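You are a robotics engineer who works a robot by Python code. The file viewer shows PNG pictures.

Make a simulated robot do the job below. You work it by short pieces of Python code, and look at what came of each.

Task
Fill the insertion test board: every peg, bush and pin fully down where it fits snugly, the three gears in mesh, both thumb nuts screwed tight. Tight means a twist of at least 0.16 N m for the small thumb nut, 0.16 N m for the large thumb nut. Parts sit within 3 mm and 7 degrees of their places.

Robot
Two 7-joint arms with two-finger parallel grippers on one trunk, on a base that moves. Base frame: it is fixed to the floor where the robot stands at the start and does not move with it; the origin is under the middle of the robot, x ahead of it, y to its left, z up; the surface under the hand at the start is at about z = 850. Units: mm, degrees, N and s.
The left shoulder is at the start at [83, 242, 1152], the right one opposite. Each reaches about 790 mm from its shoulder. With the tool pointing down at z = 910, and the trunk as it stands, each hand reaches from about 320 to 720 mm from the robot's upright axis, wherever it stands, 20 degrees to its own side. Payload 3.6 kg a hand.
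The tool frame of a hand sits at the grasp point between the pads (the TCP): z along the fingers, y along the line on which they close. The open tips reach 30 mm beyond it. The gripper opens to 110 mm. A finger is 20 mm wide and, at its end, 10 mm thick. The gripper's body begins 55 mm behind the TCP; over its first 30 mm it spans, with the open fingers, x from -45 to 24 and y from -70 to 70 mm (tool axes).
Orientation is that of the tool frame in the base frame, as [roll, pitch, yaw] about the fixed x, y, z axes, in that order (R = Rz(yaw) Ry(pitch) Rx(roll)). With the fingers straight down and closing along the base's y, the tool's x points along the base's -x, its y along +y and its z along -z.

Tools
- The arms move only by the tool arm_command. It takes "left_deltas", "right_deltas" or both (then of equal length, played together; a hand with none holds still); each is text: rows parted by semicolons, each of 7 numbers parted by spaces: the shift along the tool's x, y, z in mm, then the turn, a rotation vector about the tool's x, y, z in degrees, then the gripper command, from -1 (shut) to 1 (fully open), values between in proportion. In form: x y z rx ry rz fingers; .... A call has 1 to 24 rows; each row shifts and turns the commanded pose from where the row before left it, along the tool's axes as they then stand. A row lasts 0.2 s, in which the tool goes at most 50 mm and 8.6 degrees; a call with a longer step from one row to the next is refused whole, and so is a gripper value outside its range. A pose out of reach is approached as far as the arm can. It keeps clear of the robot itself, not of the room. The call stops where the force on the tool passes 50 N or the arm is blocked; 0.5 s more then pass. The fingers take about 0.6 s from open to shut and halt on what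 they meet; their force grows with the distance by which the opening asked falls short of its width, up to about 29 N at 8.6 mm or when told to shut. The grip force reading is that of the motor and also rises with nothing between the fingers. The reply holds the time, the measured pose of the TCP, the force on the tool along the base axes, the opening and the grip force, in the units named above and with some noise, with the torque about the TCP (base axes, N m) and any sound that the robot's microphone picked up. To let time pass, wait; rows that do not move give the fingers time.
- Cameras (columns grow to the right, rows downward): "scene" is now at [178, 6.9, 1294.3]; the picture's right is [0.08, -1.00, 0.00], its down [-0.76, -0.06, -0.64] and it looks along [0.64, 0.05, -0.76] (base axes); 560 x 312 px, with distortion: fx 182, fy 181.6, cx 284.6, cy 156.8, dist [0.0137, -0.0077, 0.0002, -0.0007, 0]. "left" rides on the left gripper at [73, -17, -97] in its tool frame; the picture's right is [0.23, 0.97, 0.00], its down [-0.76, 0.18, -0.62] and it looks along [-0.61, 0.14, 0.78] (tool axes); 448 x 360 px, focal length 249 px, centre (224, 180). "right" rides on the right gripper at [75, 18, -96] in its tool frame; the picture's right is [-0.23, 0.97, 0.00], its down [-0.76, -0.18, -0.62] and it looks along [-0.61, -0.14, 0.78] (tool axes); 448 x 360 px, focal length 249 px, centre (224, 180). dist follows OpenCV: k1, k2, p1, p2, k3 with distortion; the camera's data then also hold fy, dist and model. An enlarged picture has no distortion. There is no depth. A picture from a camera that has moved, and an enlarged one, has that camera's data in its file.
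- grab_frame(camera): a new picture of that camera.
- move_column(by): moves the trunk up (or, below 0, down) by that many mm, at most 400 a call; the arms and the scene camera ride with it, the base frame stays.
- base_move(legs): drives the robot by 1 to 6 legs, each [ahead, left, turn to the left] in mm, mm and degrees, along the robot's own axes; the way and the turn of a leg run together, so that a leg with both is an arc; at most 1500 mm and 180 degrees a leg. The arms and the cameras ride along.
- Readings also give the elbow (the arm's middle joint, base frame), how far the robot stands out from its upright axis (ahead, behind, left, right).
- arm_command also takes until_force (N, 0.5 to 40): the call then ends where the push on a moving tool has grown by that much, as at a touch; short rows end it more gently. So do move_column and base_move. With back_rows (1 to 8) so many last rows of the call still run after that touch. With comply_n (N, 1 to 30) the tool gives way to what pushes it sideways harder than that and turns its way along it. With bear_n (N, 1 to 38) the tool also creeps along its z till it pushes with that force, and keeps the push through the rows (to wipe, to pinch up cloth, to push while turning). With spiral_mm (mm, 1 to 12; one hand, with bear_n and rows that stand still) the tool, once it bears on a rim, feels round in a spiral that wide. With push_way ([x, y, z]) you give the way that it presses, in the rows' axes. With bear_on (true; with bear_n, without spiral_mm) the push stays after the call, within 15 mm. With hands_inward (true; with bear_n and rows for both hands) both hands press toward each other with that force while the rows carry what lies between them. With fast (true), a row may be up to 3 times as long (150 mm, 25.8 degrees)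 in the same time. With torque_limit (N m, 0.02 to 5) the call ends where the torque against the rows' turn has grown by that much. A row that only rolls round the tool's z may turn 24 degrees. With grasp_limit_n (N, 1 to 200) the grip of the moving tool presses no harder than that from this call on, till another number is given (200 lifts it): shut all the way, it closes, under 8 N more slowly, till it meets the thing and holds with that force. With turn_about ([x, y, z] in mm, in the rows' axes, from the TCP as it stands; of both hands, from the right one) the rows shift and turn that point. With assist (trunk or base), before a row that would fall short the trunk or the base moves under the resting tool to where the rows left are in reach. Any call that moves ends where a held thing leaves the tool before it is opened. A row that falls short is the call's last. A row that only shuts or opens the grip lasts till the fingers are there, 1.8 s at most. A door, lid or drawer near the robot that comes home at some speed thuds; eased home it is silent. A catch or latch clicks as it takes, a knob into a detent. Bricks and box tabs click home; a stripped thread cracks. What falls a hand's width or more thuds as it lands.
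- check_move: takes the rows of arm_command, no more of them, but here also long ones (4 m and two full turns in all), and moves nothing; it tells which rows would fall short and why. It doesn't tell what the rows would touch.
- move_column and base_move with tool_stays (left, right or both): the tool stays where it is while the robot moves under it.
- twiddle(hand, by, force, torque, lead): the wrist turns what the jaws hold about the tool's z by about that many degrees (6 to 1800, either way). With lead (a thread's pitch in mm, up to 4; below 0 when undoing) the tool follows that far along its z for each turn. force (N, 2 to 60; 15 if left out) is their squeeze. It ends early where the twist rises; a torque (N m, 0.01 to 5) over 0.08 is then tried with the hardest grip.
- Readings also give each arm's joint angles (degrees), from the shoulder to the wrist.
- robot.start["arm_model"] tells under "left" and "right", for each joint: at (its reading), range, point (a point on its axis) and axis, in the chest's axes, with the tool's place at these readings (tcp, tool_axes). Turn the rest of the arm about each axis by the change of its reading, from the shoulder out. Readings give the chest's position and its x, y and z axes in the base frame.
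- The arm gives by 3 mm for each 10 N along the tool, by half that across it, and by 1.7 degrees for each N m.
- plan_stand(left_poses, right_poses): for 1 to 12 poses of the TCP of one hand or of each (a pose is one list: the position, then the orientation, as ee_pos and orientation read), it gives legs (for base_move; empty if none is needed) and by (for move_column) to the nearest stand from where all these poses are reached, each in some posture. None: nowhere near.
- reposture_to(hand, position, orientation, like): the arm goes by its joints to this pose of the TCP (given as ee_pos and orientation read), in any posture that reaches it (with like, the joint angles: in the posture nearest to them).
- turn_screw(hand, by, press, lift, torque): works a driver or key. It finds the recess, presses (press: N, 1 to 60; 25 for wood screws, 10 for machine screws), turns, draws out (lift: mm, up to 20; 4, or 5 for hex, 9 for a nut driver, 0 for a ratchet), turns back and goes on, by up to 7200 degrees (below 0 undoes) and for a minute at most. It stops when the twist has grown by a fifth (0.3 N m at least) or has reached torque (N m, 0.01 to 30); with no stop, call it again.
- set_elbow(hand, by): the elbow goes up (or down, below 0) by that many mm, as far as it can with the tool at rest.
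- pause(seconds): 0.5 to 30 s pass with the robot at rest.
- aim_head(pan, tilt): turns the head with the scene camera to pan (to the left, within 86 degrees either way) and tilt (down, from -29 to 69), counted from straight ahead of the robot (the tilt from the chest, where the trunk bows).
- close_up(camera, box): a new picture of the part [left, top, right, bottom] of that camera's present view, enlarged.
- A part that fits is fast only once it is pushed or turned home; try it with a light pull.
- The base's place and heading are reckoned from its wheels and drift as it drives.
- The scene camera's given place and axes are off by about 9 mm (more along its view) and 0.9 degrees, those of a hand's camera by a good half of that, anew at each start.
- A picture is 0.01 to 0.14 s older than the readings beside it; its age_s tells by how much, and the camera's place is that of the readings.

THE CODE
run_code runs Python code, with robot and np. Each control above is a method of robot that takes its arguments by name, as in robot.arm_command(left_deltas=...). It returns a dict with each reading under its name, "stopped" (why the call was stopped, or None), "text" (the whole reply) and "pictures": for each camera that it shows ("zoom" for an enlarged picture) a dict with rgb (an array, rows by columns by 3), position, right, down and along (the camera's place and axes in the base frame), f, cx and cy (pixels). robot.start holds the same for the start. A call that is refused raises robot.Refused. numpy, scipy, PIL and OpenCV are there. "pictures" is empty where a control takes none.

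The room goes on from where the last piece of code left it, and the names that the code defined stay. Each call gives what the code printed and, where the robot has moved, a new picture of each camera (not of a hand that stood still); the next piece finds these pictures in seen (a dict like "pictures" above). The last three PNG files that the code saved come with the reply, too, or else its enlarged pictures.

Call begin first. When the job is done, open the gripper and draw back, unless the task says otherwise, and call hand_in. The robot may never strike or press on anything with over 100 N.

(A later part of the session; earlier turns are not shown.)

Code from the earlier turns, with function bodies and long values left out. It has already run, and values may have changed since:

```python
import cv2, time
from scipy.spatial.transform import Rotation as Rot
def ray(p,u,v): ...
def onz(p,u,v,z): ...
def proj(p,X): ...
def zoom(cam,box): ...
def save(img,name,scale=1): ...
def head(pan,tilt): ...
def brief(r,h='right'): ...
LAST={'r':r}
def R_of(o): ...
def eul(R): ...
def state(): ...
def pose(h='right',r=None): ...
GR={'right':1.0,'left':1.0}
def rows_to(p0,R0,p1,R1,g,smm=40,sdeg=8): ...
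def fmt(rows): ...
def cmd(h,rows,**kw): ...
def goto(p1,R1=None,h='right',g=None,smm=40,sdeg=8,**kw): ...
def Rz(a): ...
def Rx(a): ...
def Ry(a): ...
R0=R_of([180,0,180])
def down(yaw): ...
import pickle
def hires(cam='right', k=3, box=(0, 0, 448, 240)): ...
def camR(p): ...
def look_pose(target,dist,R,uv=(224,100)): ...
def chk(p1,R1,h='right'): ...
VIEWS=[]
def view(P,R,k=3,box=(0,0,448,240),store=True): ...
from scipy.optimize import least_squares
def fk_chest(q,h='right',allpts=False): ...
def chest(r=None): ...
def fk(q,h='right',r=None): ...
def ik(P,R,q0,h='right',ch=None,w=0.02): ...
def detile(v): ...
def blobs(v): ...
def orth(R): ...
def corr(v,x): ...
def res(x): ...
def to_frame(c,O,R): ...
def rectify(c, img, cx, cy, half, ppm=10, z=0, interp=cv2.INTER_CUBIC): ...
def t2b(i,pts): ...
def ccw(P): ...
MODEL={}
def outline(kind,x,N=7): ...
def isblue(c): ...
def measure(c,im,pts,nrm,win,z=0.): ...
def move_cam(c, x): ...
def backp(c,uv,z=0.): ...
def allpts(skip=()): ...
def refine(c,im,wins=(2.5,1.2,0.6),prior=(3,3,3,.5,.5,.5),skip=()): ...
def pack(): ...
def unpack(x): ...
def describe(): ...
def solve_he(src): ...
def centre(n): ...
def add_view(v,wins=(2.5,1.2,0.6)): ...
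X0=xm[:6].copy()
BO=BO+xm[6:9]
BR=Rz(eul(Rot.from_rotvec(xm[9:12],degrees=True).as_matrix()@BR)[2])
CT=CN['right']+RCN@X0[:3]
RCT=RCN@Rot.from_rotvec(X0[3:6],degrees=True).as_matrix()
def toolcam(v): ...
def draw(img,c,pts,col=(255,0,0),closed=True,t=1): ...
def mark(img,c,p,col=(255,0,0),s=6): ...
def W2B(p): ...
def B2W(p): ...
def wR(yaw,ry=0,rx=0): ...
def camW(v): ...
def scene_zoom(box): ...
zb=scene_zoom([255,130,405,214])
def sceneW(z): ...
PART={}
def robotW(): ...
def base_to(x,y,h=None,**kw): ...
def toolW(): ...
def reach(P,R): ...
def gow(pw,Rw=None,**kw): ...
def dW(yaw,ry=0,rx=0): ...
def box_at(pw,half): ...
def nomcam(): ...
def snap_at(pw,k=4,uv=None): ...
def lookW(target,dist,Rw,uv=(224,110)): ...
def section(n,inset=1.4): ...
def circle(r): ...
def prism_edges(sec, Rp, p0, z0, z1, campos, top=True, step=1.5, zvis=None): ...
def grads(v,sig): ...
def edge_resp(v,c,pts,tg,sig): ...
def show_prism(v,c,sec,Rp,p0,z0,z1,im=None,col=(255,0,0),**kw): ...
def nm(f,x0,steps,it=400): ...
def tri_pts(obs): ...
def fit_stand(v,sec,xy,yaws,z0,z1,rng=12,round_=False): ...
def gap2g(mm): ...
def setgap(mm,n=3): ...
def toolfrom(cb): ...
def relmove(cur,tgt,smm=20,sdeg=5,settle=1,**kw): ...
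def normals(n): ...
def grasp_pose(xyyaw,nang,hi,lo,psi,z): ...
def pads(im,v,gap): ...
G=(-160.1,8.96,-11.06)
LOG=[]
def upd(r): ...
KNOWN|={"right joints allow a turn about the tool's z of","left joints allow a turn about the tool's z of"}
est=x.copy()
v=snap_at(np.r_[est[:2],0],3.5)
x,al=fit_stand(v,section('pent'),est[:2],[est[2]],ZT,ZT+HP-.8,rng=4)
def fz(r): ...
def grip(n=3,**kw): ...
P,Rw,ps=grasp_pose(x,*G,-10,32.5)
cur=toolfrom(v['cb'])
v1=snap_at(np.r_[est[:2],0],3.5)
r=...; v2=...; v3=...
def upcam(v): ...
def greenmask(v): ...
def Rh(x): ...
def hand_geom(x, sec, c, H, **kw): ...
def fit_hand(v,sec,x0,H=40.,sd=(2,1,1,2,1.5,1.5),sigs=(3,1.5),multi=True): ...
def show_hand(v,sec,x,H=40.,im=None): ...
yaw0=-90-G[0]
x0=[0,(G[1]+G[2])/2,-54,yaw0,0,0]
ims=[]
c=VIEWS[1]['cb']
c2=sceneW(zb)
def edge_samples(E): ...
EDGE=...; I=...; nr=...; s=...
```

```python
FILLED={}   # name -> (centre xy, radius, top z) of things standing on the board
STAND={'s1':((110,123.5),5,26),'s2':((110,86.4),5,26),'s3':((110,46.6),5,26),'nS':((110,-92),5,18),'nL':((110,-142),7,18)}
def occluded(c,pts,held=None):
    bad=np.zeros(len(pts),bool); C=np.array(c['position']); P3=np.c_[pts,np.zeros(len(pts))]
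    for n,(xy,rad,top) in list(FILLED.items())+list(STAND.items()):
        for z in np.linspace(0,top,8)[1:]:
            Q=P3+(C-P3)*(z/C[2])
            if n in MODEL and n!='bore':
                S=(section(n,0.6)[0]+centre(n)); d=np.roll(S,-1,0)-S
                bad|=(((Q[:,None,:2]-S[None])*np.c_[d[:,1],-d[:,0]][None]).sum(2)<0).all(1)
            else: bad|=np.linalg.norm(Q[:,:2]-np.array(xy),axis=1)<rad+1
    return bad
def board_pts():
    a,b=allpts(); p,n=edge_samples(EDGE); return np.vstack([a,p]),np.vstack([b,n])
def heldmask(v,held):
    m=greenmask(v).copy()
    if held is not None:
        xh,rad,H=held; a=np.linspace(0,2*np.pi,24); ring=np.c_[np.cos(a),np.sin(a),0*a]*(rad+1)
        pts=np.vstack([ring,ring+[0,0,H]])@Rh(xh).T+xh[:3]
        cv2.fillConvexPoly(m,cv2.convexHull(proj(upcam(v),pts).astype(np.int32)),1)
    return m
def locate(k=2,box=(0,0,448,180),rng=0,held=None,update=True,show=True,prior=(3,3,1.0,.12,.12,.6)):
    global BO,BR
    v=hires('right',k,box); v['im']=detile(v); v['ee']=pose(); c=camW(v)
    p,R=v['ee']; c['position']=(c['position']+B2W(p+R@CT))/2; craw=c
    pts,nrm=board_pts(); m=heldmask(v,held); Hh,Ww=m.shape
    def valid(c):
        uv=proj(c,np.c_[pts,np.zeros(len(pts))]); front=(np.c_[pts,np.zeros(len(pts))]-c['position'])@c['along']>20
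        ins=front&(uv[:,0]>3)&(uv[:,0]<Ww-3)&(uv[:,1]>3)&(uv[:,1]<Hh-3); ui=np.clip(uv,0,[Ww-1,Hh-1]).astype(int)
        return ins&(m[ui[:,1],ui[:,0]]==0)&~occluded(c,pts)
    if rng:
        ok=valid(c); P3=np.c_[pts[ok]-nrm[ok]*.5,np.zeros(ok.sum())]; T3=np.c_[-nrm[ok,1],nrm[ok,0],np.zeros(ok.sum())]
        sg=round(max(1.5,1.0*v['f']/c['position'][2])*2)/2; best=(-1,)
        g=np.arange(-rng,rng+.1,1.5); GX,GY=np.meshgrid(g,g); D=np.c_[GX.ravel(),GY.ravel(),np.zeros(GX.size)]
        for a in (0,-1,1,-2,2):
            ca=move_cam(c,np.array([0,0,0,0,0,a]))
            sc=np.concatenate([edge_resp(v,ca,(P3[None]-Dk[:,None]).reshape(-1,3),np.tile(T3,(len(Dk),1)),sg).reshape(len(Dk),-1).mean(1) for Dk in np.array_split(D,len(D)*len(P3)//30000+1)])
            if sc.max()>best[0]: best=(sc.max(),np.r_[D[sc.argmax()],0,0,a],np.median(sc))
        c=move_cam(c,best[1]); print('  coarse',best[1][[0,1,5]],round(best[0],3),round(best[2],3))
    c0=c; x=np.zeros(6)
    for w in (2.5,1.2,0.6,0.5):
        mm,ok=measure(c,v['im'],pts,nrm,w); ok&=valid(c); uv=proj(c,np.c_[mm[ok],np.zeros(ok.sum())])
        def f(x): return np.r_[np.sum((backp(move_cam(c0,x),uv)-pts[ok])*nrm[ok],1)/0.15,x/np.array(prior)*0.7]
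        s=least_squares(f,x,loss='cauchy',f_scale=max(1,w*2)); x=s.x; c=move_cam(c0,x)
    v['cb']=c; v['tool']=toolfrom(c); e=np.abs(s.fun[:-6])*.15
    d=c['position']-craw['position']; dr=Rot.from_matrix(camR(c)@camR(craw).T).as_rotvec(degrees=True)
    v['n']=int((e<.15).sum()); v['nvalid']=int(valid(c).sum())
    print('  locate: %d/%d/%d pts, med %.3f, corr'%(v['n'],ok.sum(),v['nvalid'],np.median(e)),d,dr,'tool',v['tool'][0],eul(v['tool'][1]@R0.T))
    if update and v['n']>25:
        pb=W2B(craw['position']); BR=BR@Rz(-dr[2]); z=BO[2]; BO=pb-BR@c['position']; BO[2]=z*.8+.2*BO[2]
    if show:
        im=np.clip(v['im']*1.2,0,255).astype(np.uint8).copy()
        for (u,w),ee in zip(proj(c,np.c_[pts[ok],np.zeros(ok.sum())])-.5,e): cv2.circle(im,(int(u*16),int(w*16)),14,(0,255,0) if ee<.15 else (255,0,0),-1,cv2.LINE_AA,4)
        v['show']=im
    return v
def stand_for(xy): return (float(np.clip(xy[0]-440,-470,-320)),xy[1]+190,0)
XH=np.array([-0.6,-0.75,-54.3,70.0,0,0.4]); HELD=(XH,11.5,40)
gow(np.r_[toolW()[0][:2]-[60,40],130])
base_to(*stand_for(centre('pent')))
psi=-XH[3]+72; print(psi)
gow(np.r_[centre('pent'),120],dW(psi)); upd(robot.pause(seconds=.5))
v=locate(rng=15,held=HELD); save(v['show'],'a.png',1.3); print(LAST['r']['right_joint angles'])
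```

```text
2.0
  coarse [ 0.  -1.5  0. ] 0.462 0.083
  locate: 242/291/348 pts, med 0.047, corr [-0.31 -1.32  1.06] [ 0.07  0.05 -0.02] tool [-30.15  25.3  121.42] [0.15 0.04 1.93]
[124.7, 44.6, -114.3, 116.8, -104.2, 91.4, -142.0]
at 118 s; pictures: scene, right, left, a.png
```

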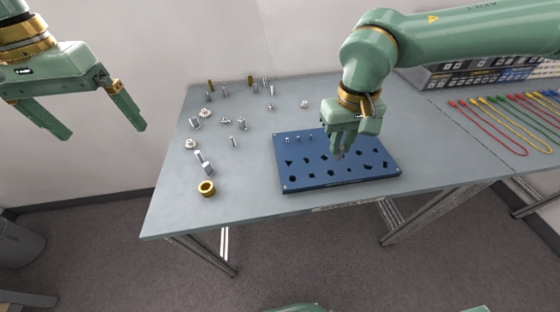

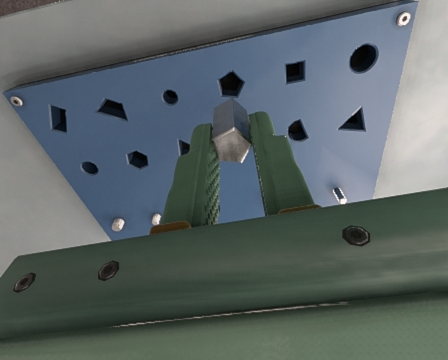

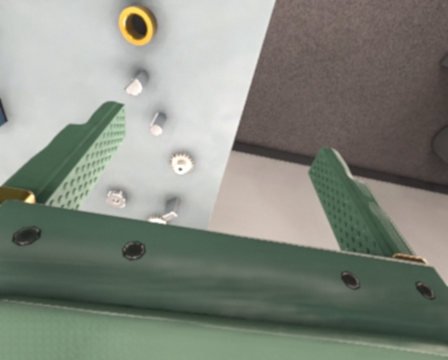

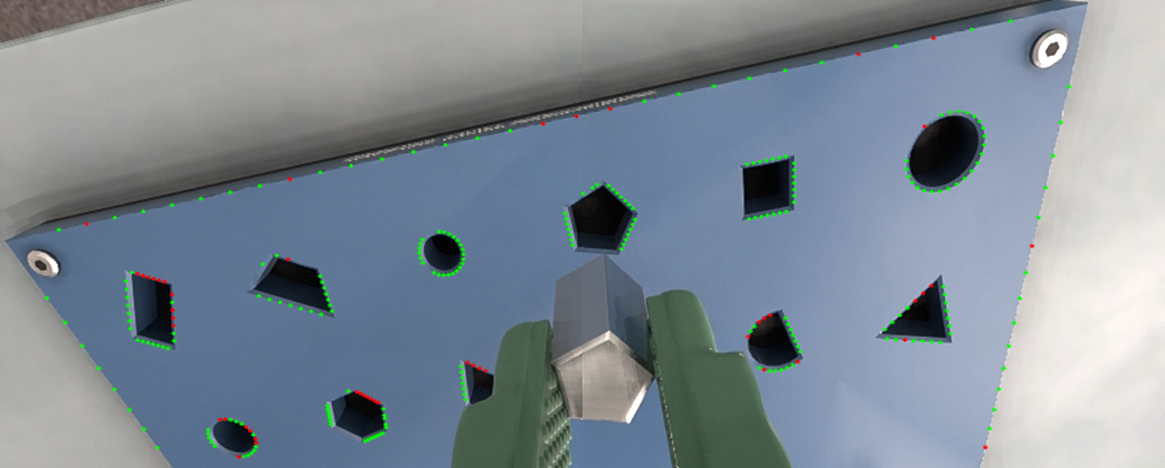

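```python
r=relmove(v['tool'],([0,-1,62],dW(psi)))
v=locate(held=HELD)
r=cmd('right',[[0,0,1,0,0,0,-1]]*12,until_force=2); brief(r); print(r['text'][-300:])
r=upd(robot.pause(seconds=.5)); print(fz(r))
v=locate(held=HELD)
vz=snap_at(None,3.5,uv=proj(toolcam(dict(f=248.9,cx=224,cy=180)),[0,0,32.5])[0])
save(np.hstack([v['show'],vz['rgb']]),'a.png')
```

```text
locate: 196/225/275 pts, med 0.021, corr [ 0.45  0.45 -0.08] [ 0.03  0.04 -0.01] tool [ 0.17 -0.41 62.1 ] [0.15 0.03 1.9 ]
  [t=121.8] {'stopped in row 8 (right hand)': "the force on the tool changed by as much as was asked; the commanded pose now lies on the row's line, as far along as the tool got"}
t 121.8 stop stopped in row 8 (right hand): the force on the tool changed by as much as was asked; the commanded pose now lies on the row's line, as far along as the tool got right pos [263.0, -16.2, 927.0] ori [179.9, 0.1, 163.2] F [0.4, -0.1, -0.4] M [0.02, -0.01, 0.02] gap 18.6 gf 29.1 base [-116.2, 344.5, -18.9]
8, 321.6, 1158.4]
chest axes: [[0.9326, -0.3154, -0.1756], [0.3204, 0.9473, 0.0], [0.1664, -0.0563, 0.9845]]
head pan, tilt: [-10.0, 49.9]
stopped in row 8 (right hand): the force on the tool changed by as much as was asked; the commanded pose now lies on the row's line, as far along as the tool got
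[0.25, -0.34, -0.57]
  locate: 172/202/240 pts, med 0.024, corr [-0.13 -0.33  0.21] [0.07 0.03 0.12] tool [ 0.22  0.64 55.31] [0.14 0.   1.94]
at 122 s; pictures: scene, right, a.png
```

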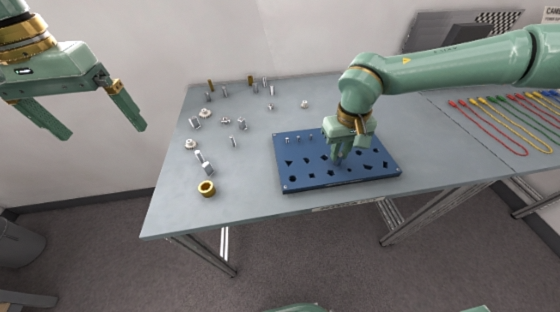

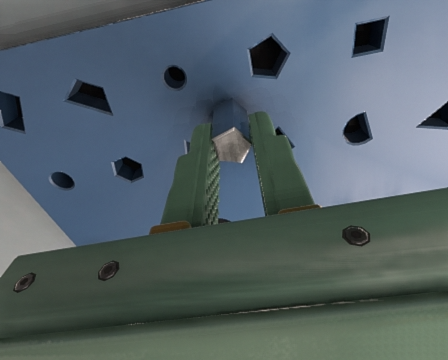

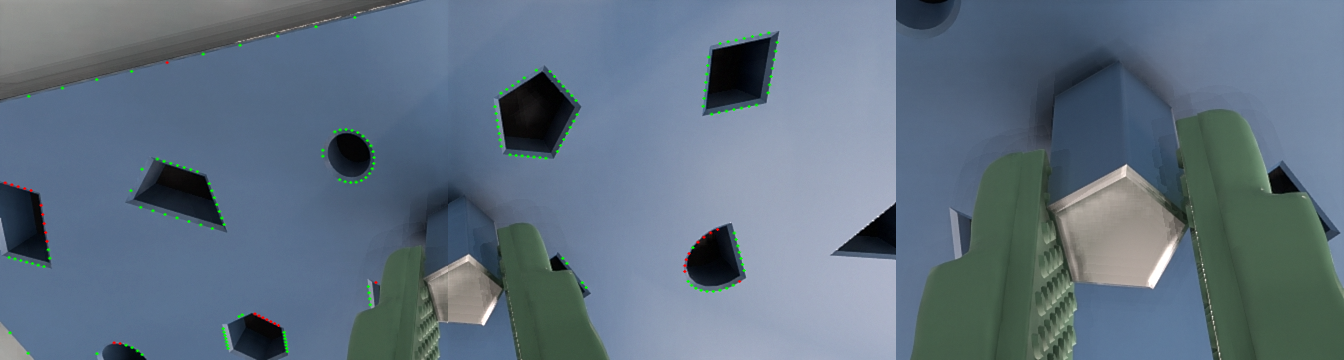

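```python
def quiet_locate(**kw):
    import io,contextlib
    with contextlib.redirect_stdout(io.StringIO()): return locate(**kw)
def step(d,rot=(0,0,0),settle=3,**kw):
    # d along the upright tool axes
    return cmd('right',[[-d[0],d[1],-d[2],-rot[0],rot[1],-rot[2],GR['right']]]+[[0,0,0,0,0,0,GR['right']]]*settle,**kw)
for d in ([0,0,-.6],[0,0,-.6],[0,0,-.6],[0,0,1.8],[0,0,5],[0,0,0],[0,.5,0],[0,.5,0],[0,-.5,0],[0,-.5,0],[.5,0,0],[.5,0,0],[-.5,0,0],[-.5,0,0],[0,0,-3],[0,0,3],[0,0,10],[0,0,-10]):
    r=step(d); v=quiet_locate(held=HELD,update=False); print(d,v['tool'][0],eul(v['tool'][1]@R0.T),fz(r),toolW()[0])
save(v['show'],'a.png',.5)
```

```text
[0, 0, -0.6] [ 0.16  0.82 55.2 ] [0.13 0.01 1.92] [0.05, -0.19, 0.88] [ 1.1   0.5  54.77]
[0, 0, -0.6] [-0.09  1.02 55.17] [-0.06 -0.25  1.93] [0.2, -1.15, 3.66] [ 0.85  0.62 54.77]
[0, 0, -0.6] [ 0.08  1.02 55.16] [-0.03 -0.08  1.92] [-1.32, -0.34, 3.92] [ 0.94  0.65 54.77]
[0, 0, 1.8] [ 0.44  1.1  55.17] [ 0.02 -0.11  1.94] [-0.38, 0.43, 1.61] [ 1.35  0.69 54.77]
[0, 0, 5] [ 0.1   1.17 59.63] [ 0.03 -0.11  1.91] [0.1, 0.01, -0.03] [-0.9   1.72 60.77]
[0, 0, 0] [ 0.38  0.19 59.97] [ 0.03 -0.08  1.91] [-0.1, 0.2, -0.3] [ 1.13  0.08 60.27]
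[0, 0.5, 0] [ 0.16  1.45 60.44] [ 0.03 -0.1   1.93] [-0.33, 0.3, 0.11] [-0.42  0.3  59.87]
[0, 0.5, 0] [ 0.69  1.46 59.77] [ 0.03 -0.1   1.93] [0.12, -0.26, -0.39] [-0.42  0.61 60.27]
[0, -0.5, 0] [ 0.25  1.58 60.23] [ 0.04 -0.13  1.93] [-0.13, 0.59, -0.37] [-0.8   0.8  60.67]
[0, -0.5, 0] [ 0.24  1.59 60.19] [ 0.04 -0.12  1.92] [-0.24, -0.13, -0.44] [-0.8   0.8  60.67]
[0.5, 0, 0] [ 0.77  1.61 59.51] [ 0.04 -0.12  1.93] [-0.03, -0.28, -0.62] [-0.26  0.77 59.97]
[0.5, 0, 0] [ 1.85  1.61 60.28] [ 0.03 -0.14  1.93] [0.22, 0.16, 0.13] [ 1.48 -0.33 61.37]
[-0.5, 0, 0] [ 1.19  1.94 60.36] [ 0.03 -0.1   1.92] [-0.08, 0.22, -0.32] [ 0.85 -0.01 61.47]
[-0.5, 0, 0] [ 0.77  2.07 59.7 ] [ 0.05 -0.11  1.93] [0.15, 0.23, -0.25] [ 0.24  1.15 60.77]
[0, 0, -3] [ 0.13  1.22 56.99] [ 0.04 -0.1   1.92] [0.06, 0.01, -0.5] [ 0.4   1.31 57.87]
[0, 0, 3] [ 0.07  1.33 60.36] [ 0.03 -0.14  1.92] [0.04, 0.01, 0.12] [-0.42  1.25 59.77]
[0, 0, 10] [ 0.23  2.4  70.53] [ 0.05 -0.09  1.93] [-0.05, -0.42, -0.46] [-0.89  0.77 70.27]
[0, 0, -10] [ 0.07  1.52 60.53] [ 0.03 -0.12  1.94] [0.14, 0.03, -0.52] [-0.79 -0.15 60.17]
at 138 s; pictures: scene, right, a.png
```

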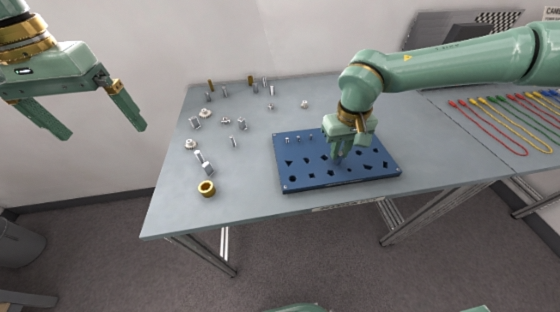

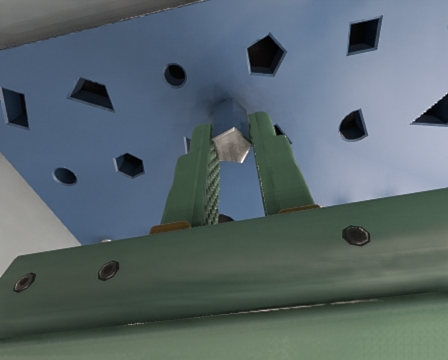

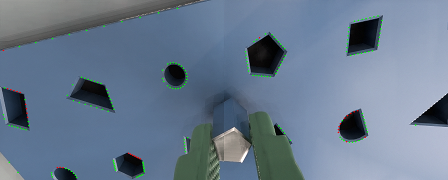

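```python
ZT=-22.
xh,e=fit_hand(v3,section('pent',1.4),[0,-.8,-55.2,70.1,0,0],H=41,sd=(2,1,.1,2,.7,.7)); print(xh,e)
xh,e=fit_hand(v3,section('pent',1.4),[0,-.8,-55.2,70.1,0,0],H=40,sd=(2,1,.1,2,.7,.7)); print(xh,e)
XH=np.r_[xh[:3],70.0,0,0]; HELD=(XH,11.5,40)
def tgt_pose(xy,yaw,xh,zb):
    Ru=Rz(yaw)@Rh(xh).T; return np.r_[xy,zb]-Ru@xh[:3],Ru@R0
def peg_in_W(tool,xh):
    Ru=tool[1]@R0.T; return tool[0]+Ru@xh[:3],eul(Ru@Rh(xh))
def push(dz,force,stepmm=2.):
    n=int(np.ceil(dz/stepmm)); n=min(n,21)
    r=cmd('right',[[0,0,dz/n,0,0,0,GR['right']]]*n+[[0,0,0,0,0,0,GR['right']]]*3,until_force=force); return r
KNOWN_PREFIX=('stopped in row',)
def upd(r):
    if 'right_ee_pos' in r:
        LAST['r']=r; LOG.append({a:b for a,b in r.items() if a!='pictures'})
        extra={k:v for k,v in r.items() if k not in KNOWN and k!='pictures' and 'mean' not in k and not k.startswith(KNOWN_PREFIX)}
        if extra: print('  [t=%.1f]'%r['clock'],extra)
    return r
cxy=centre('pent')
r=relmove(v['tool'],tgt_pose(cxy,72,XH,4),settle=2)
v=quiet_locate(held=HELD); pp,pe_=peg_in_W(v['tool'],XH); print('err',pp-np.r_[cxy,0],pe_)
vz=snap_at(None,4,uv=proj(toolcam(dict(f=248.9,cx=224,cy=180)),[0,0,45])[0])
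save(np.hstack([v['show'],vz['rgb']]),'a.png')
```

```text
[ -0.58  -0.75 -55.19  69.7    0.01   0.38] -0.2102078722968836
[ -0.42  -0.88 -55.21  69.39   0.04   1.09] -0.20959736210948512
err [-0.66  0.09  3.8 ] [-0.14 -0.03 71.94]
at 139 s; pictures: scene, right, a.png
```

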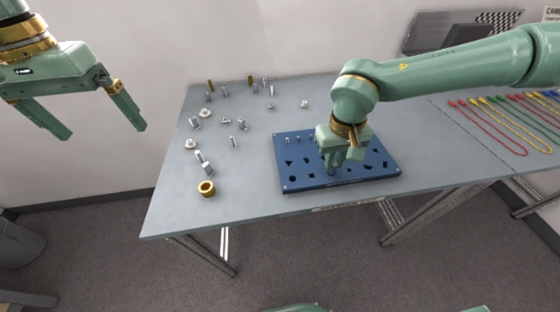

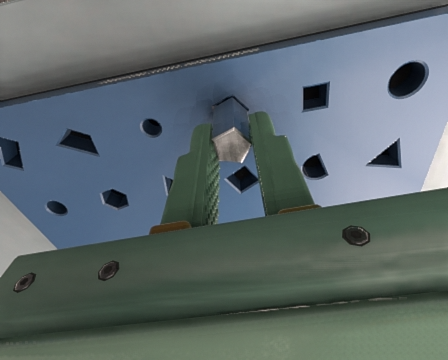

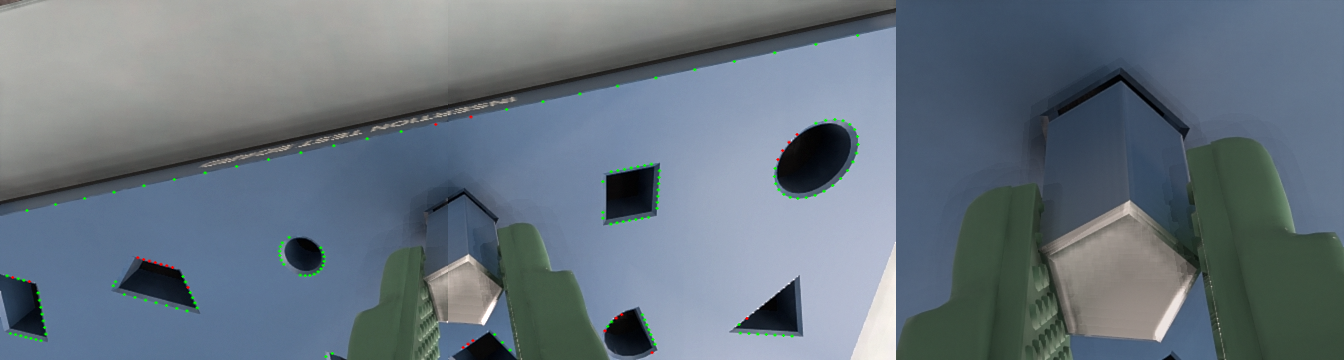

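```python
def status(xh,cxy,tag=''):
    r=LAST['r']; v=quiet_locate(held=HELD,update=False); pp,pe_=peg_in_W(v['tool'],xh)
    print(tag,'err',pp-np.r_[cxy,0],pe_,'F',BR.T@np.array(fz(r)),'M',BR.T@np.array(r['right_moment']),'gap',r['right_finger_gap'],'n',v['n'],'STOP' if r['stopped'] else ''); return v,pp
def lower_to(v,cxy,yaw,xh,zb,force,smm=1.5):
    cur=v['tool']; pp,_=peg_in_W(cur,xh)
    t1=tgt_pose(cxy,yaw,xh,pp[2]-.3); t2=tgt_pose(cxy,yaw,xh,zb); g=GR['right']
    rows=rows_to(cur[0],cur[1],t1[0],t1[1],g,5,2)+[[0,0,0,0,0,0,g]]
    rows+=rows_to(t1[0],t1[1],t2[0],t2[1],g,max(smm,(pp[2]-zb)/16),2)+[[0,0,0,0,0,0,g]]*3
    return cmd('right',rows,until_force=force)
r=lower_to(v,cxy,72,XH,-6,6); v,pp=status(XH,cxy)
if pp[2]<-3:
    r=push(18,10); v,pp=status(XH,cxy)
    r=upd(robot.pause(seconds=.5)); print(fz(r))
vz=snap_at(None,4,uv=proj(toolcam(dict(f=248.9,cx=224,cy=180)),[0,0,35])[0])
save(np.hstack([v['show'],vz['rgb']]),'a.png')
```

```text
err [ 0.86 -0.33 -6.28] [-0.23 -0.15 71.94] F [-0.69  0.56 -0.33] M [0.04 0.07 0.01] gap 18.6 n 131 
 err [  0.9   -0.32 -16.12] [-0.21  0.21 71.96] F [-1.26 -0.32  2.  ] M [-0.02  0.02  0.01] gap 18.6 n 93 STOP
[-0.56, 1.2, 1.29]
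at 145 s; pictures: scene, right, a.png
```

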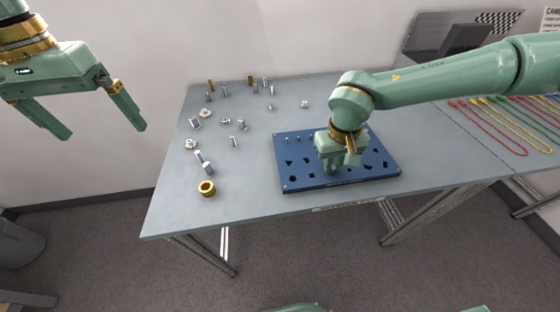

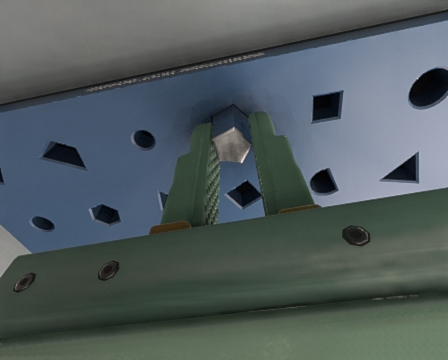

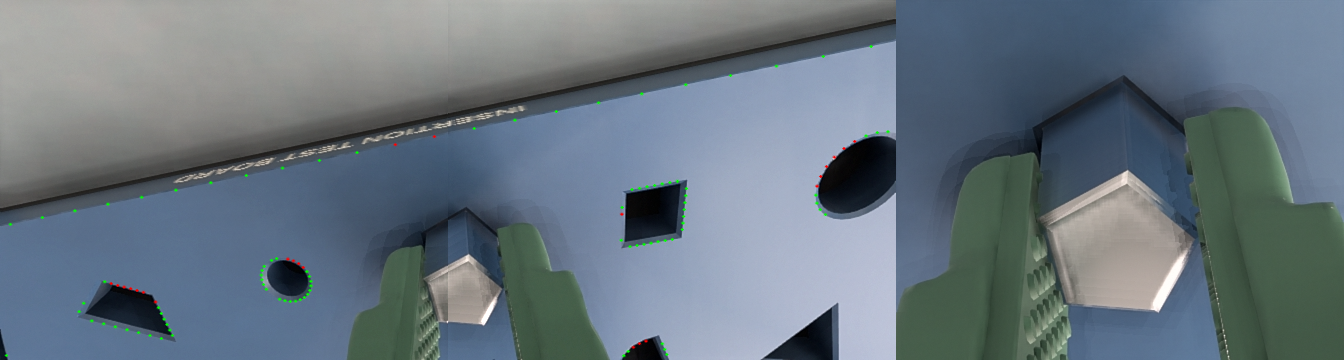

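```python
r=cmd('right',[[0,0,0,0,0,0,-1]]*8,bear_n=15); print(r['text'][-250:]); v,pp=status(XH,cxy,'bear')
def release(w,up=35):
    setgap(w+9,3); r=cmd('right',[[0,0,-5,0,0,0,GR['right']]]*2+[[0,0,-(up-10)/2,0,0,0,GR['right']]]*2+[[0,0,0,0,0,0,GR['right']]]*2)
    if r['stopped']: raise RuntimeError(r['stopped'])
    return r
release(20); setgap(60)
FILLED['pent']=(cxy,11,25)
v=locate(); vz=snap_at(np.r_[cxy,12],5); c=dict(v['cb'],f=vz['f'],cx=vz['cx'],cy=vz['cy'])
def f(y,sig):
    pts,tg,kd=prism_edges(section('pent',y[3]),Rz(y[4]),np.array([y[0],y[1],0]),0,y[2],c['position'],step=.7); m=kd!=1
    return -edge_resp(vz,c,pts[m],tg[m],sig).mean()
for z0 in (22,23,24,25):
    y=np.r_[cxy,z0,1.5,0]
    for sig in(3,1.5): y,e=nm(lambda y:f(y,sig)+.01*np.sum((y[:2]-cxy)**2)/.04,y,[.2,.2,.5,.2,1])
    print(y[:2]-cxy,y[2:],e)
save(show_prism(vz,c,section('pent',y[3]),Rz(y[4]),np.r_[y[:2],0],0,y[2]),'a.png',2)
```

```text
]
robot x, y, heading: [-116.2, 344.5, -18.9]
stands out: [520.0, 326.0, 532.0, 507.0]
chest position: [-57.5, 321.8, 1157.9]
chest axes: [[0.9328, -0.3155, -0.1743], [0.3204, 0.9473, -0.0005], [0.1653, -0.0554, 0.9847]]
head pan, tilt: [-10.0, 49.9]
bear err [  0.94  -0.34 -16.28] [-0.35  0.12 71.99] F [-1.66  0.08 12.71] M [-0.01  0.12  0.01] gap 18.6 n 92 
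  locate: 171/197/228 pts, med 0.050, corr [0.35 0.36 0.19] [ 0.05 -0.04 -0.11] tool [-27.74  24.74  67.73] [-0.27 -0.05  1.97]
[-0.04 -0.02] [24.79  1.42  0.37] -0.3227819357842293
[-0.   -0.02] [24.68  1.42  0.63] -0.3225680890324154
[-0.03 -0.02] [24.74  1.42  0.4 ] -0.3228670923444161
[-0.02 -0.02] [24.76  1.42  0.39] -0.3228758161478377
at 150 s; pictures: scene, right, a.png
```

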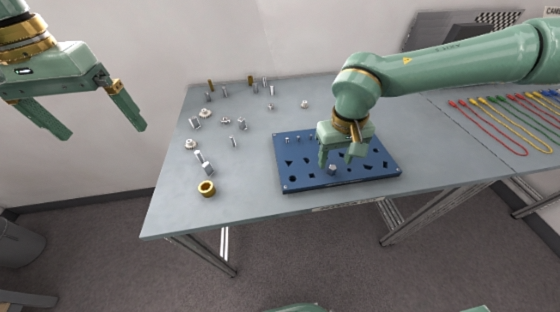

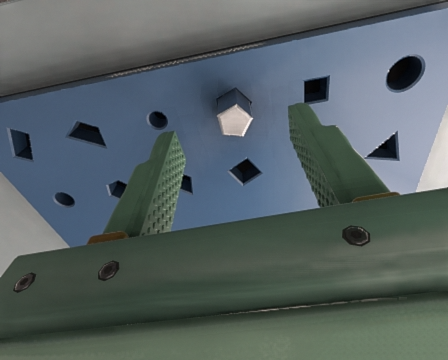

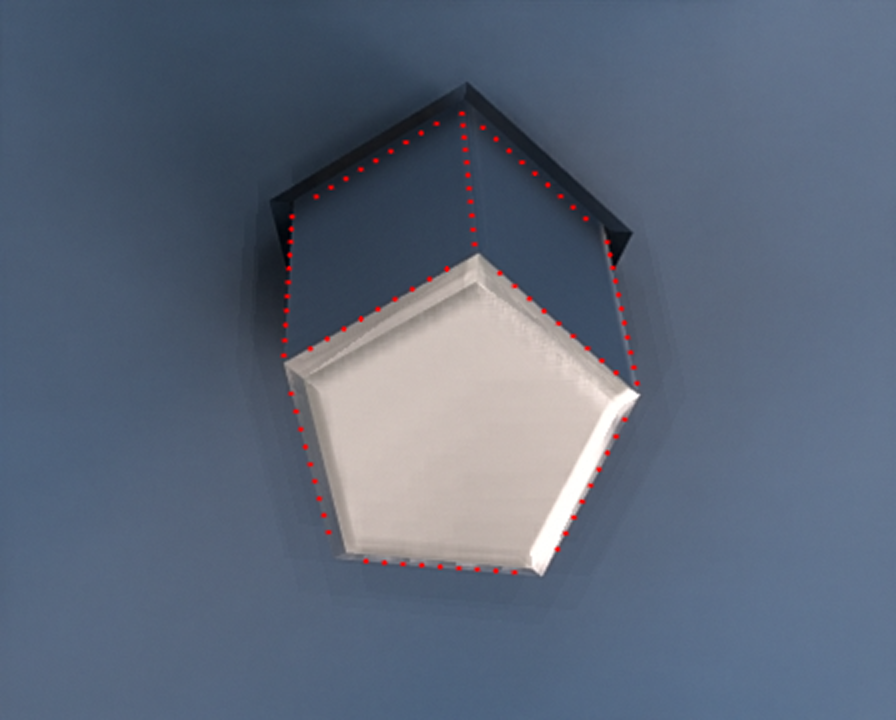

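```python
def hand_geom(x,sec,c,H,ch=1.2,**kw): return prism_edges(sec,Rh(x),np.array(x[:3]),ch,H-ch,c['position'],**kw)
def show_hand(v,sec,x,H=42.,im=None,ch=1.2): return show_prism(v,upcam(v),sec,Rh(x),np.array(x[:3]),ch,H-ch,im=im)
print(fit_hand(v3,section('pent'),[0,-.8,-55.2,70.1,0,0],H=42,sd=(2,1,1,2,.7,.7)))
gow([-28,26,140]); gow([-60,-100,200],dW(-20))
a=head(15,52); upd(robot.pause(seconds=.5)); SA=a
b=head(50,35); SB=b
save(np.vstack([a['rgb'],b['rgb']]),'a.png',2); print(robotW())
```

```text
(array([ -0.95,  -0.54, -55.34,  70.11,   0.32,   0.47]), np.float64(-0.20767141762116595))
[-473.52  220.95   -0.21]
at 156 s; pictures: scene, right, a.png
```

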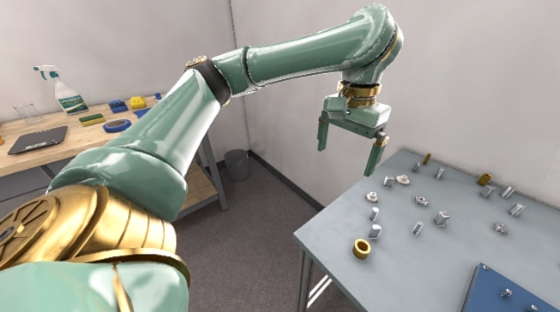

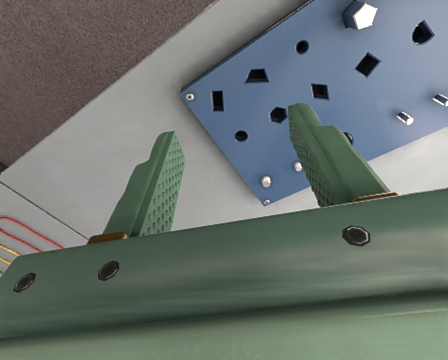

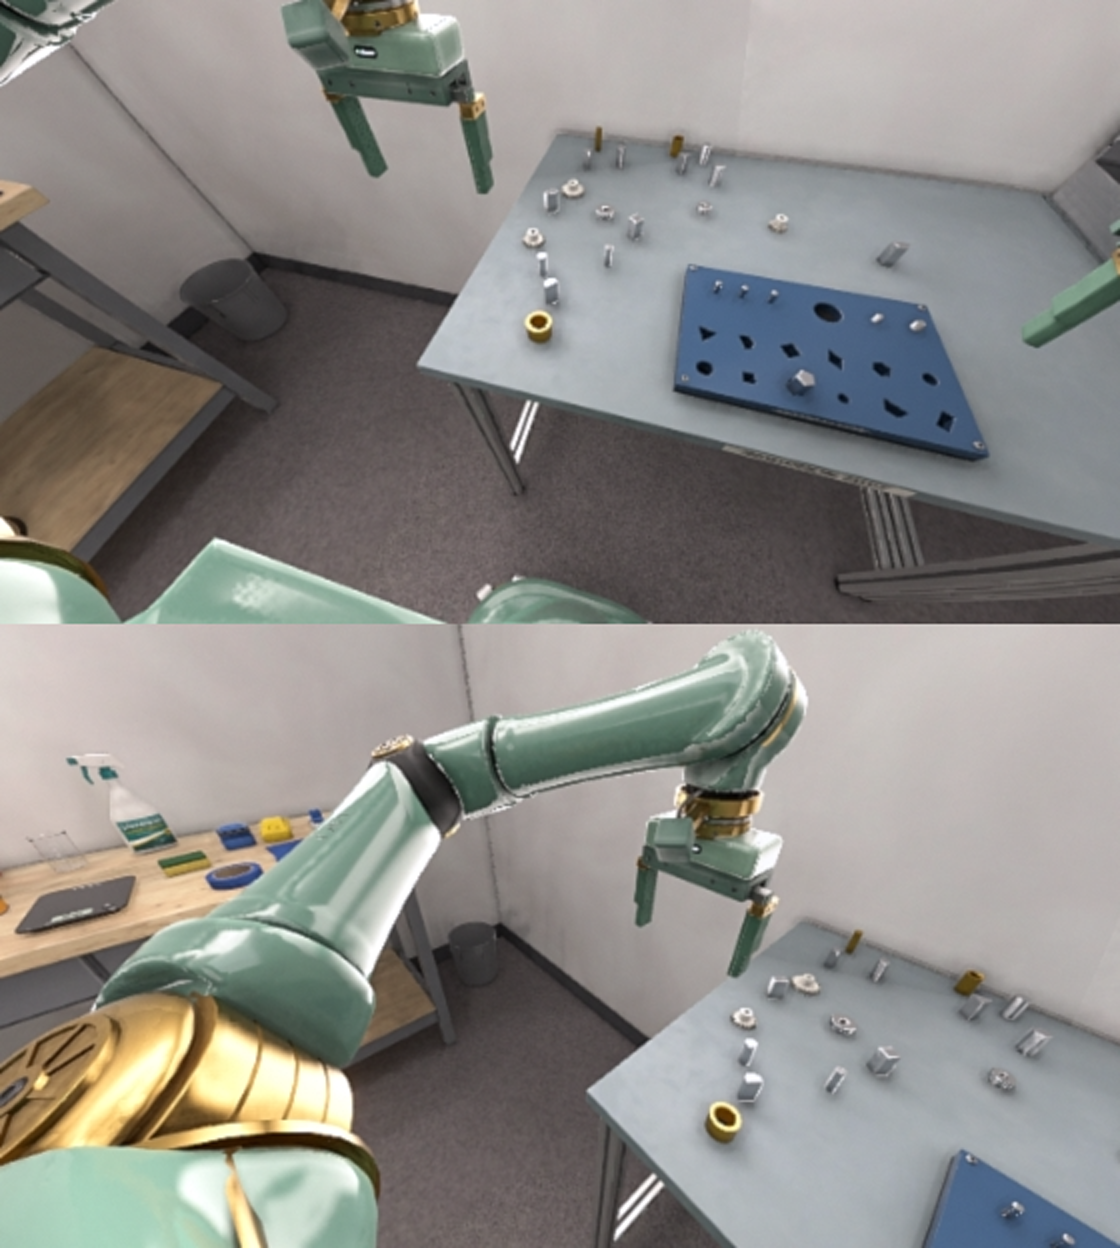

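```python
def sceneD(p):
    c=sceneW(p); c['dist']=p['dist']; c['fy']=p['fy']; return c
c=sceneD(SA); FL=-BO[2]
for n,p in dict(legL=(518,492),legR=(842,585),bench=(272,410),bin=(262,335),corner=(257,272),wall1=(450,308)).items(): print(n,onz(c,p[0]/2,p[1]/2,FL)[:2])
for z in (-772,-672,-572): print('robot base tip',z,onz(c,520/2,580/2,z)[:2]-robotW()[:2])
c=sceneD(SB)
for n,p in dict(bench=(448,1042-624),bench2=(365,1070-624),corner=(499,940-624),wall=(640,1050-624)).items(): print(n,onz(c,p[0]/2,p[1]/2,FL)[:2])
head(-15,50)
Z0,Z1=ZT+1.2,ZT+40.8
SYM=dict(rect=180,trap=360,rs=0,pent=72,sqs=90,rl=0,rm=0,hex=60,rhom=180,sql=90,D=360,tri=120)
def look_peg(n,yaw=-20,dist=215,rng=14,ry=0):
    T=np.r_[PART[n],0]; Rw=dW(yaw,ry); P=lookW(T,dist,Rw)
    gow(np.r_[P[:2],max(P[2],125)],Rw); gow(P,Rw,smm=25); upd(robot.pause(seconds=.5))
    v=snap_at(T,3.5); sym=SYM[n]
    x,al=fit_stand(v,section(n),PART[n],range(0,sym,8) if sym else [0],Z0,Z1,rng=rng,round_=not sym); print(n,x,al)
    v['show']=show_prism(v,v['cb'],section(n),Rz(x[2]*(sym>0)),np.r_[x[:2],0],Z0,Z1)
    return x,v
gow(np.r_[toolW()[0][:2]+[60,0],150]); 
base_to(-310,60,0)
est,vl=look_peg('trap',-30); save(vl['show'],'a.png',1.5)
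print([(a[0],round((a[0]+est[2]-90+180)%360-180,1)) for a in normals('trap')])
```

```text
legL [-78.76 483.73]
legR [ -69.46 -476.95]
bench [ -47.62 1471.29]
bin [ 227.79 1771.21]
corner [ 540.46 2090.05]
wall1 [ 569.36 1051.02]
robot base tip -772 [179.8  164.99]
robot base tip -672 [179.44 152.23]
robot base tip -572 [179.08 139.46]
bench [ -53.59 1480.44]
bench2 [-379.34 1568.93]
corner [ 533.21 2025.38]
wall [567.56 894.18]
trap [ 268.01 -156.2    31.97] [(np.float64(-0.199), array([ 268. , -156.2,   32. ])), (np.float64(-0.196), array([ 267.9, -156.2,   32.5])), (np.float64(-0.195), array([ 268. , -156.6,   33.8])), (np.float64(-0.189), array([ 270.1, -153.3,  326.5]))]
[(149.95, np.float64(91.9)), (-143.23, np.float64(158.7)), (-30.09, np.float64(-88.1)), (83.13, np.float64(25.1))]
at 166 s; pictures: scene, right, left, a.png
```

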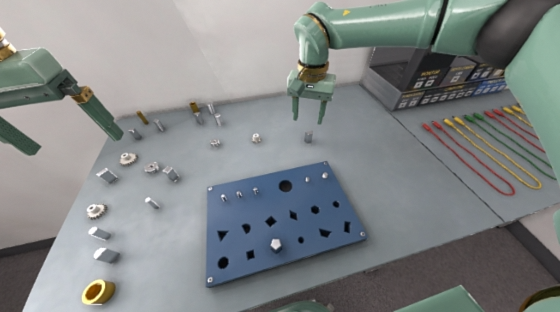

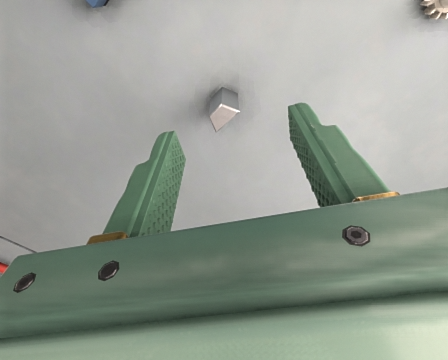

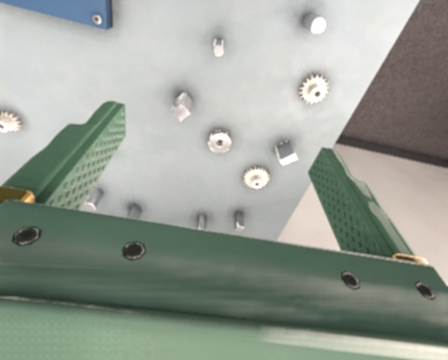

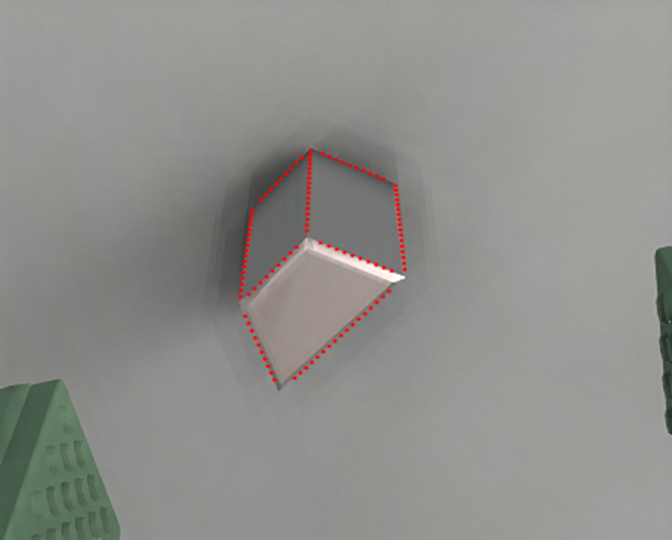

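```python
def hover_peg(n,est,G,psi,z=62):
    P,Rw,ps=grasp_pose(est,*G,psi,z) if G else (np.r_[est[:2],z],dW(psi),psi)
    w=(G[1]-G[2]) if G else 2*section(n)[0][0,0]
    gow(np.r_[P[:2],max(toolW()[0][2],95)],Rw); setgap(w+22); gow(P,Rw,smm=15); upd(robot.pause(seconds=.5))
    v=snap_at(np.r_[est[:2],0],3.5)
    x,al=fit_stand(v,section(n),est[:2],[est[2]-3,est[2],est[2]+3] if G else [0],Z0,Z1,rng=4,round_=not G)
    if not G: x[2]=est[2]
    im=show_prism(v,v['cb'],section(n),Rz(x[2]*bool(G)),np.r_[x[:2],0],Z0,Z1); v['show']=im
    good=np.linalg.norm(x[:2]-est[:2])<2.5 and abs(x[2]-est[2])<4 and al[0][0]<-0.13
    print('hover',x,al[0][0],'ok' if good else 'BAD',LAST['r']['right_joint angles']); return x,v,good,w,ps
UVH=proj(toolcam(dict(f=248.9,cx=224,cy=180)),[0,0,33])[0]
def descend_grip(v,P,Rw,w,pre=6,limit=200):
    cur=toolfrom(v['cb']); g=GR['right']
    mid=np.r_[P[:2],cur[0][2]-2]
    rows=rows_to(cur[0],cur[1],mid,Rw,g,5,3)+[[0,0,0,0,0,0,g]]+rows_to(mid,Rw,P,Rw,g,5,3)+[[0,0,0,0,0,0,g]]*2
    r=cmd('right',rows,until_force=5)
    if r['stopped']: brief(r); raise RuntimeError('touched on the way down')
    zt=toolW()[0][2]; setgap(w+pre,2); r=grip(4,grasp_limit_n=limit)
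    return (zt+toolW()[0][2]+P[2])/3
def lift(h=80):
    r=cmd('right',[[0,0,-4,0,0,0,-1]]*2+[[0,0,-(h-8)/3,0,0,0,-1]]*3+[[0,0,0,0,0,0,-1]]*2)
    if r['stopped']: raise RuntimeError(r['stopped'])
    return r
def take_peg(n,x,v,G,psi,w,zg=33.):
    global HELD,XH
    P,Rw,ps=grasp_pose(x,*G,psi,zg) if G else (np.r_[x[:2],zg],dW(psi),psi)
    zt=descend_grip(v,P,Rw,w); r=lift()
    vh=snap_at(None,3.5,uv=UVH)
    rel=Rz(-ps)@np.r_[x[:2]-P[:2],0]
    x0=np.array([rel[0]-.5,rel[1]+.3,ZT-zt,(x[2]-ps) if G else 0,0,0])
    xh,e=fit_hand(vh,section(n),x0,H=42,sd=(2,1,.7,2 if G else .01,.7,.7)); print('in hand',x0,'->',xh,round(e,3),'gap',r['right_finger_gap'])
    vh['show']=show_hand(vh,section(n),xh)
    XH=np.r_[xh[:3],x0[3],0,0]; HELD=(XH,np.linalg.norm(section(n)[0],axis=1).max(),42); return vh,xh,x0
G=normals('trap')[2][:3]
x,vv,good,w,ps=hover_peg('trap',est,G,-88)
if good:
    vh,xh,x0=take_peg('trap',x,vv,G,ps,w); save(np.hstack([vv['show'],vh['show']]),'a.png',1.5)
else: save(vv['show'],'a.png',1.5)
```

```text
hover [ 266.41 -156.36   30.01] -0.212 ok [107.9, 33.4, -108.2, 80.5, -108.6, 92.4, -74.7]
grip gap 13.0 gf 29.3 F [0.01, 0.03, 0.04] M [0.01, -0.03, 0.01]
in hand [ -0.5    1.18 -55.48 120.09   0.     0.  ] -> [ -0.23   0.79 -55.17 119.51  -0.83   0.09] -0.213 gap 13.0
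at 177 s; pictures: scene, right, a.png
```

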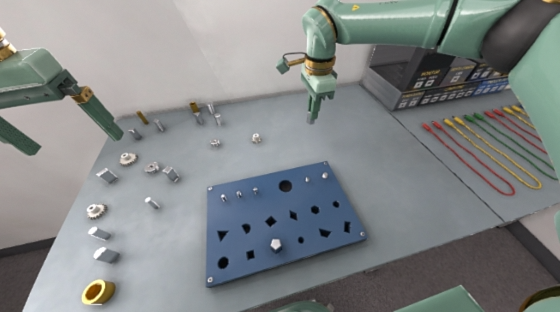

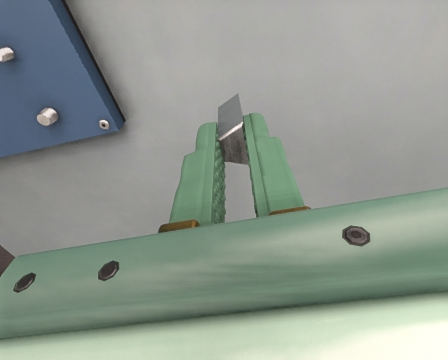

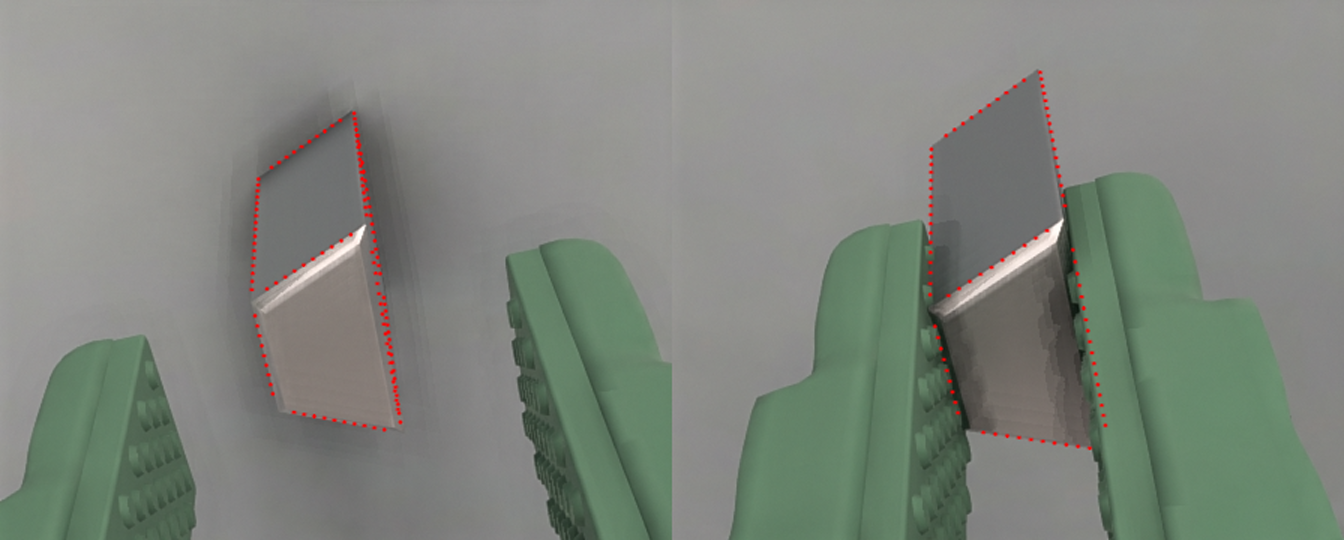

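```python
def carry(cxy,yaw,stand=None,zb=68):
    p,Rw=toolW(); a=robotW(); sh=a[:2]+Rz(a[2])[:2,:2]@np.array([83,-242]); d=p[:2]-sh; L=np.linalg.norm(d)
    gow(np.r_[sh+d*min(1,430/L),max(p[2],135)])
    base_to(*(stand or stand_for(cxy)))
    P,Rw=tgt_pose(cxy,yaw,XH,zb); gow(np.r_[P[:2],135],Rw); gow(P,Rw); upd(robot.pause(seconds=.5))
    v=locate(rng=15,held=HELD); print('  joints',LAST['r']['right_joint angles']); return v
def insert(n,v,cxy,yaw,depth=16.1,tries=3,f1=6):
    if v['n']<40: raise RuntimeError('poor fix')
    relmove(v['tool'],tgt_pose(cxy,yaw,XH,4),settle=2,smm=15)
    for k in range(tries):
        v,pp=status(XH,cxy,'hover')
        if v['n']<20: raise RuntimeError('poor fix')
        r=lower_to(v,cxy,yaw,XH,-6,f1); v,pp=status(XH,cxy,'in')
        if pp[2]<-3.5: break
        if pp[2]<-1.5:
            r=push(5,10,1); v,pp=status(XH,cxy,'in2')
            if pp[2]<-3.5: break
        if k+1<tries: step([0,0,3-pp[2]])
    else: return False,v
    r=push(depth+pp[2]+4,10); r=cmd('right',[[0,0,0,0,0,0,-1]]*8,bear_n=15); v,pp=status(XH,cxy,'bear')
    return abs(pp[2]+depth)<1.0,v
def check_top(n,sec=None,z0=24.75,xy=None):
    v=quiet_locate(); cxy=centre(n) if xy is None else xy; sec=sec or section(n)
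    vz=snap_at(np.r_[cxy,12],5); c=dict(v['cb'],f=vz['f'],cx=vz['cx'],cy=vz['cy']); rnd=not sec[1].any()
    def f(y,sig):
        pts,tg,kd=prism_edges(sec,Rz(0 if rnd else y[3]),np.array([y[0],y[1],0]),0,y[2],c['position'],step=.7); m=kd!=1
        return -edge_resp(vz,c,pts[m],tg[m],sig).mean()+.002*np.sum((y[:2]-cxy)**2)/.04
    outs=[]
    for z in (z0-1,z0+1,z0+3):
        y=np.r_[cxy,z,0]
        for sig in(3,1.5): y,e=nm(lambda y:f(y,sig),y,[.2,.2,.5,1])
        outs.append((e,y))
    e,y=min(outs,key=lambda t:t[0]); print('top of',n,y[:2]-cxy,y[2:],round(e,3))
    return show_prism(vz,c,sec,Rz(0 if rnd else y[3]),np.r_[y[:2],0],0,y[2])
def finish(n,w):
    global HELD
    release(w); HELD=None; setgap(60); FILLED[n]=(centre(n),12,26); return check_top(n)
n='trap'; cxy=centre(n)
v=carry(cxy,0); s0=v['show']
ok,v=insert(n,v,cxy,0); print(ok)
im=finish(n,w) if ok else snap_at(None,4,uv=UVH)['rgb']
save(np.hstack([s0,im]),'a.png')
```

```text
coarse [3.  1.5 0. ] 0.429 0.078
  locate: 125/130/153 pts, med 0.027, corr [3.58 2.54 0.67] [0.09 0.05 0.35] tool [-26.13 -78.24 123.3 ] [   0.07   -0.01 -120.14]
  joints [115.6, 46.3, -102.1, 117.9, -112.8, 101.8, -21.3]
hover err [-0.16  1.1   3.15] [ 0.35 -0.11  0.01] F [ 0.1  -0.05 -0.54] M [ 0.04  0.01 -0.01] gap 13.0 n 103 
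in err [-0.07 -0.3  -5.12] [ 0.05  0.12 -0.02] F [-1.42  1.65 -0.2 ] M [0.07 0.07 0.02] gap 13.0 n 98 
bear err [ -0.09  -0.24 -15.75] [-0.07 -0.01 -0.05] F [-1.92  1.09 14.25] M [ 0.06  0.1  -0.02] gap 13.0 n 93 
True
top of trap [ 0.01 -0.12] [25.09 -0.5 ] -0.391
at 194 s; pictures: scene, right, left, a.png
```

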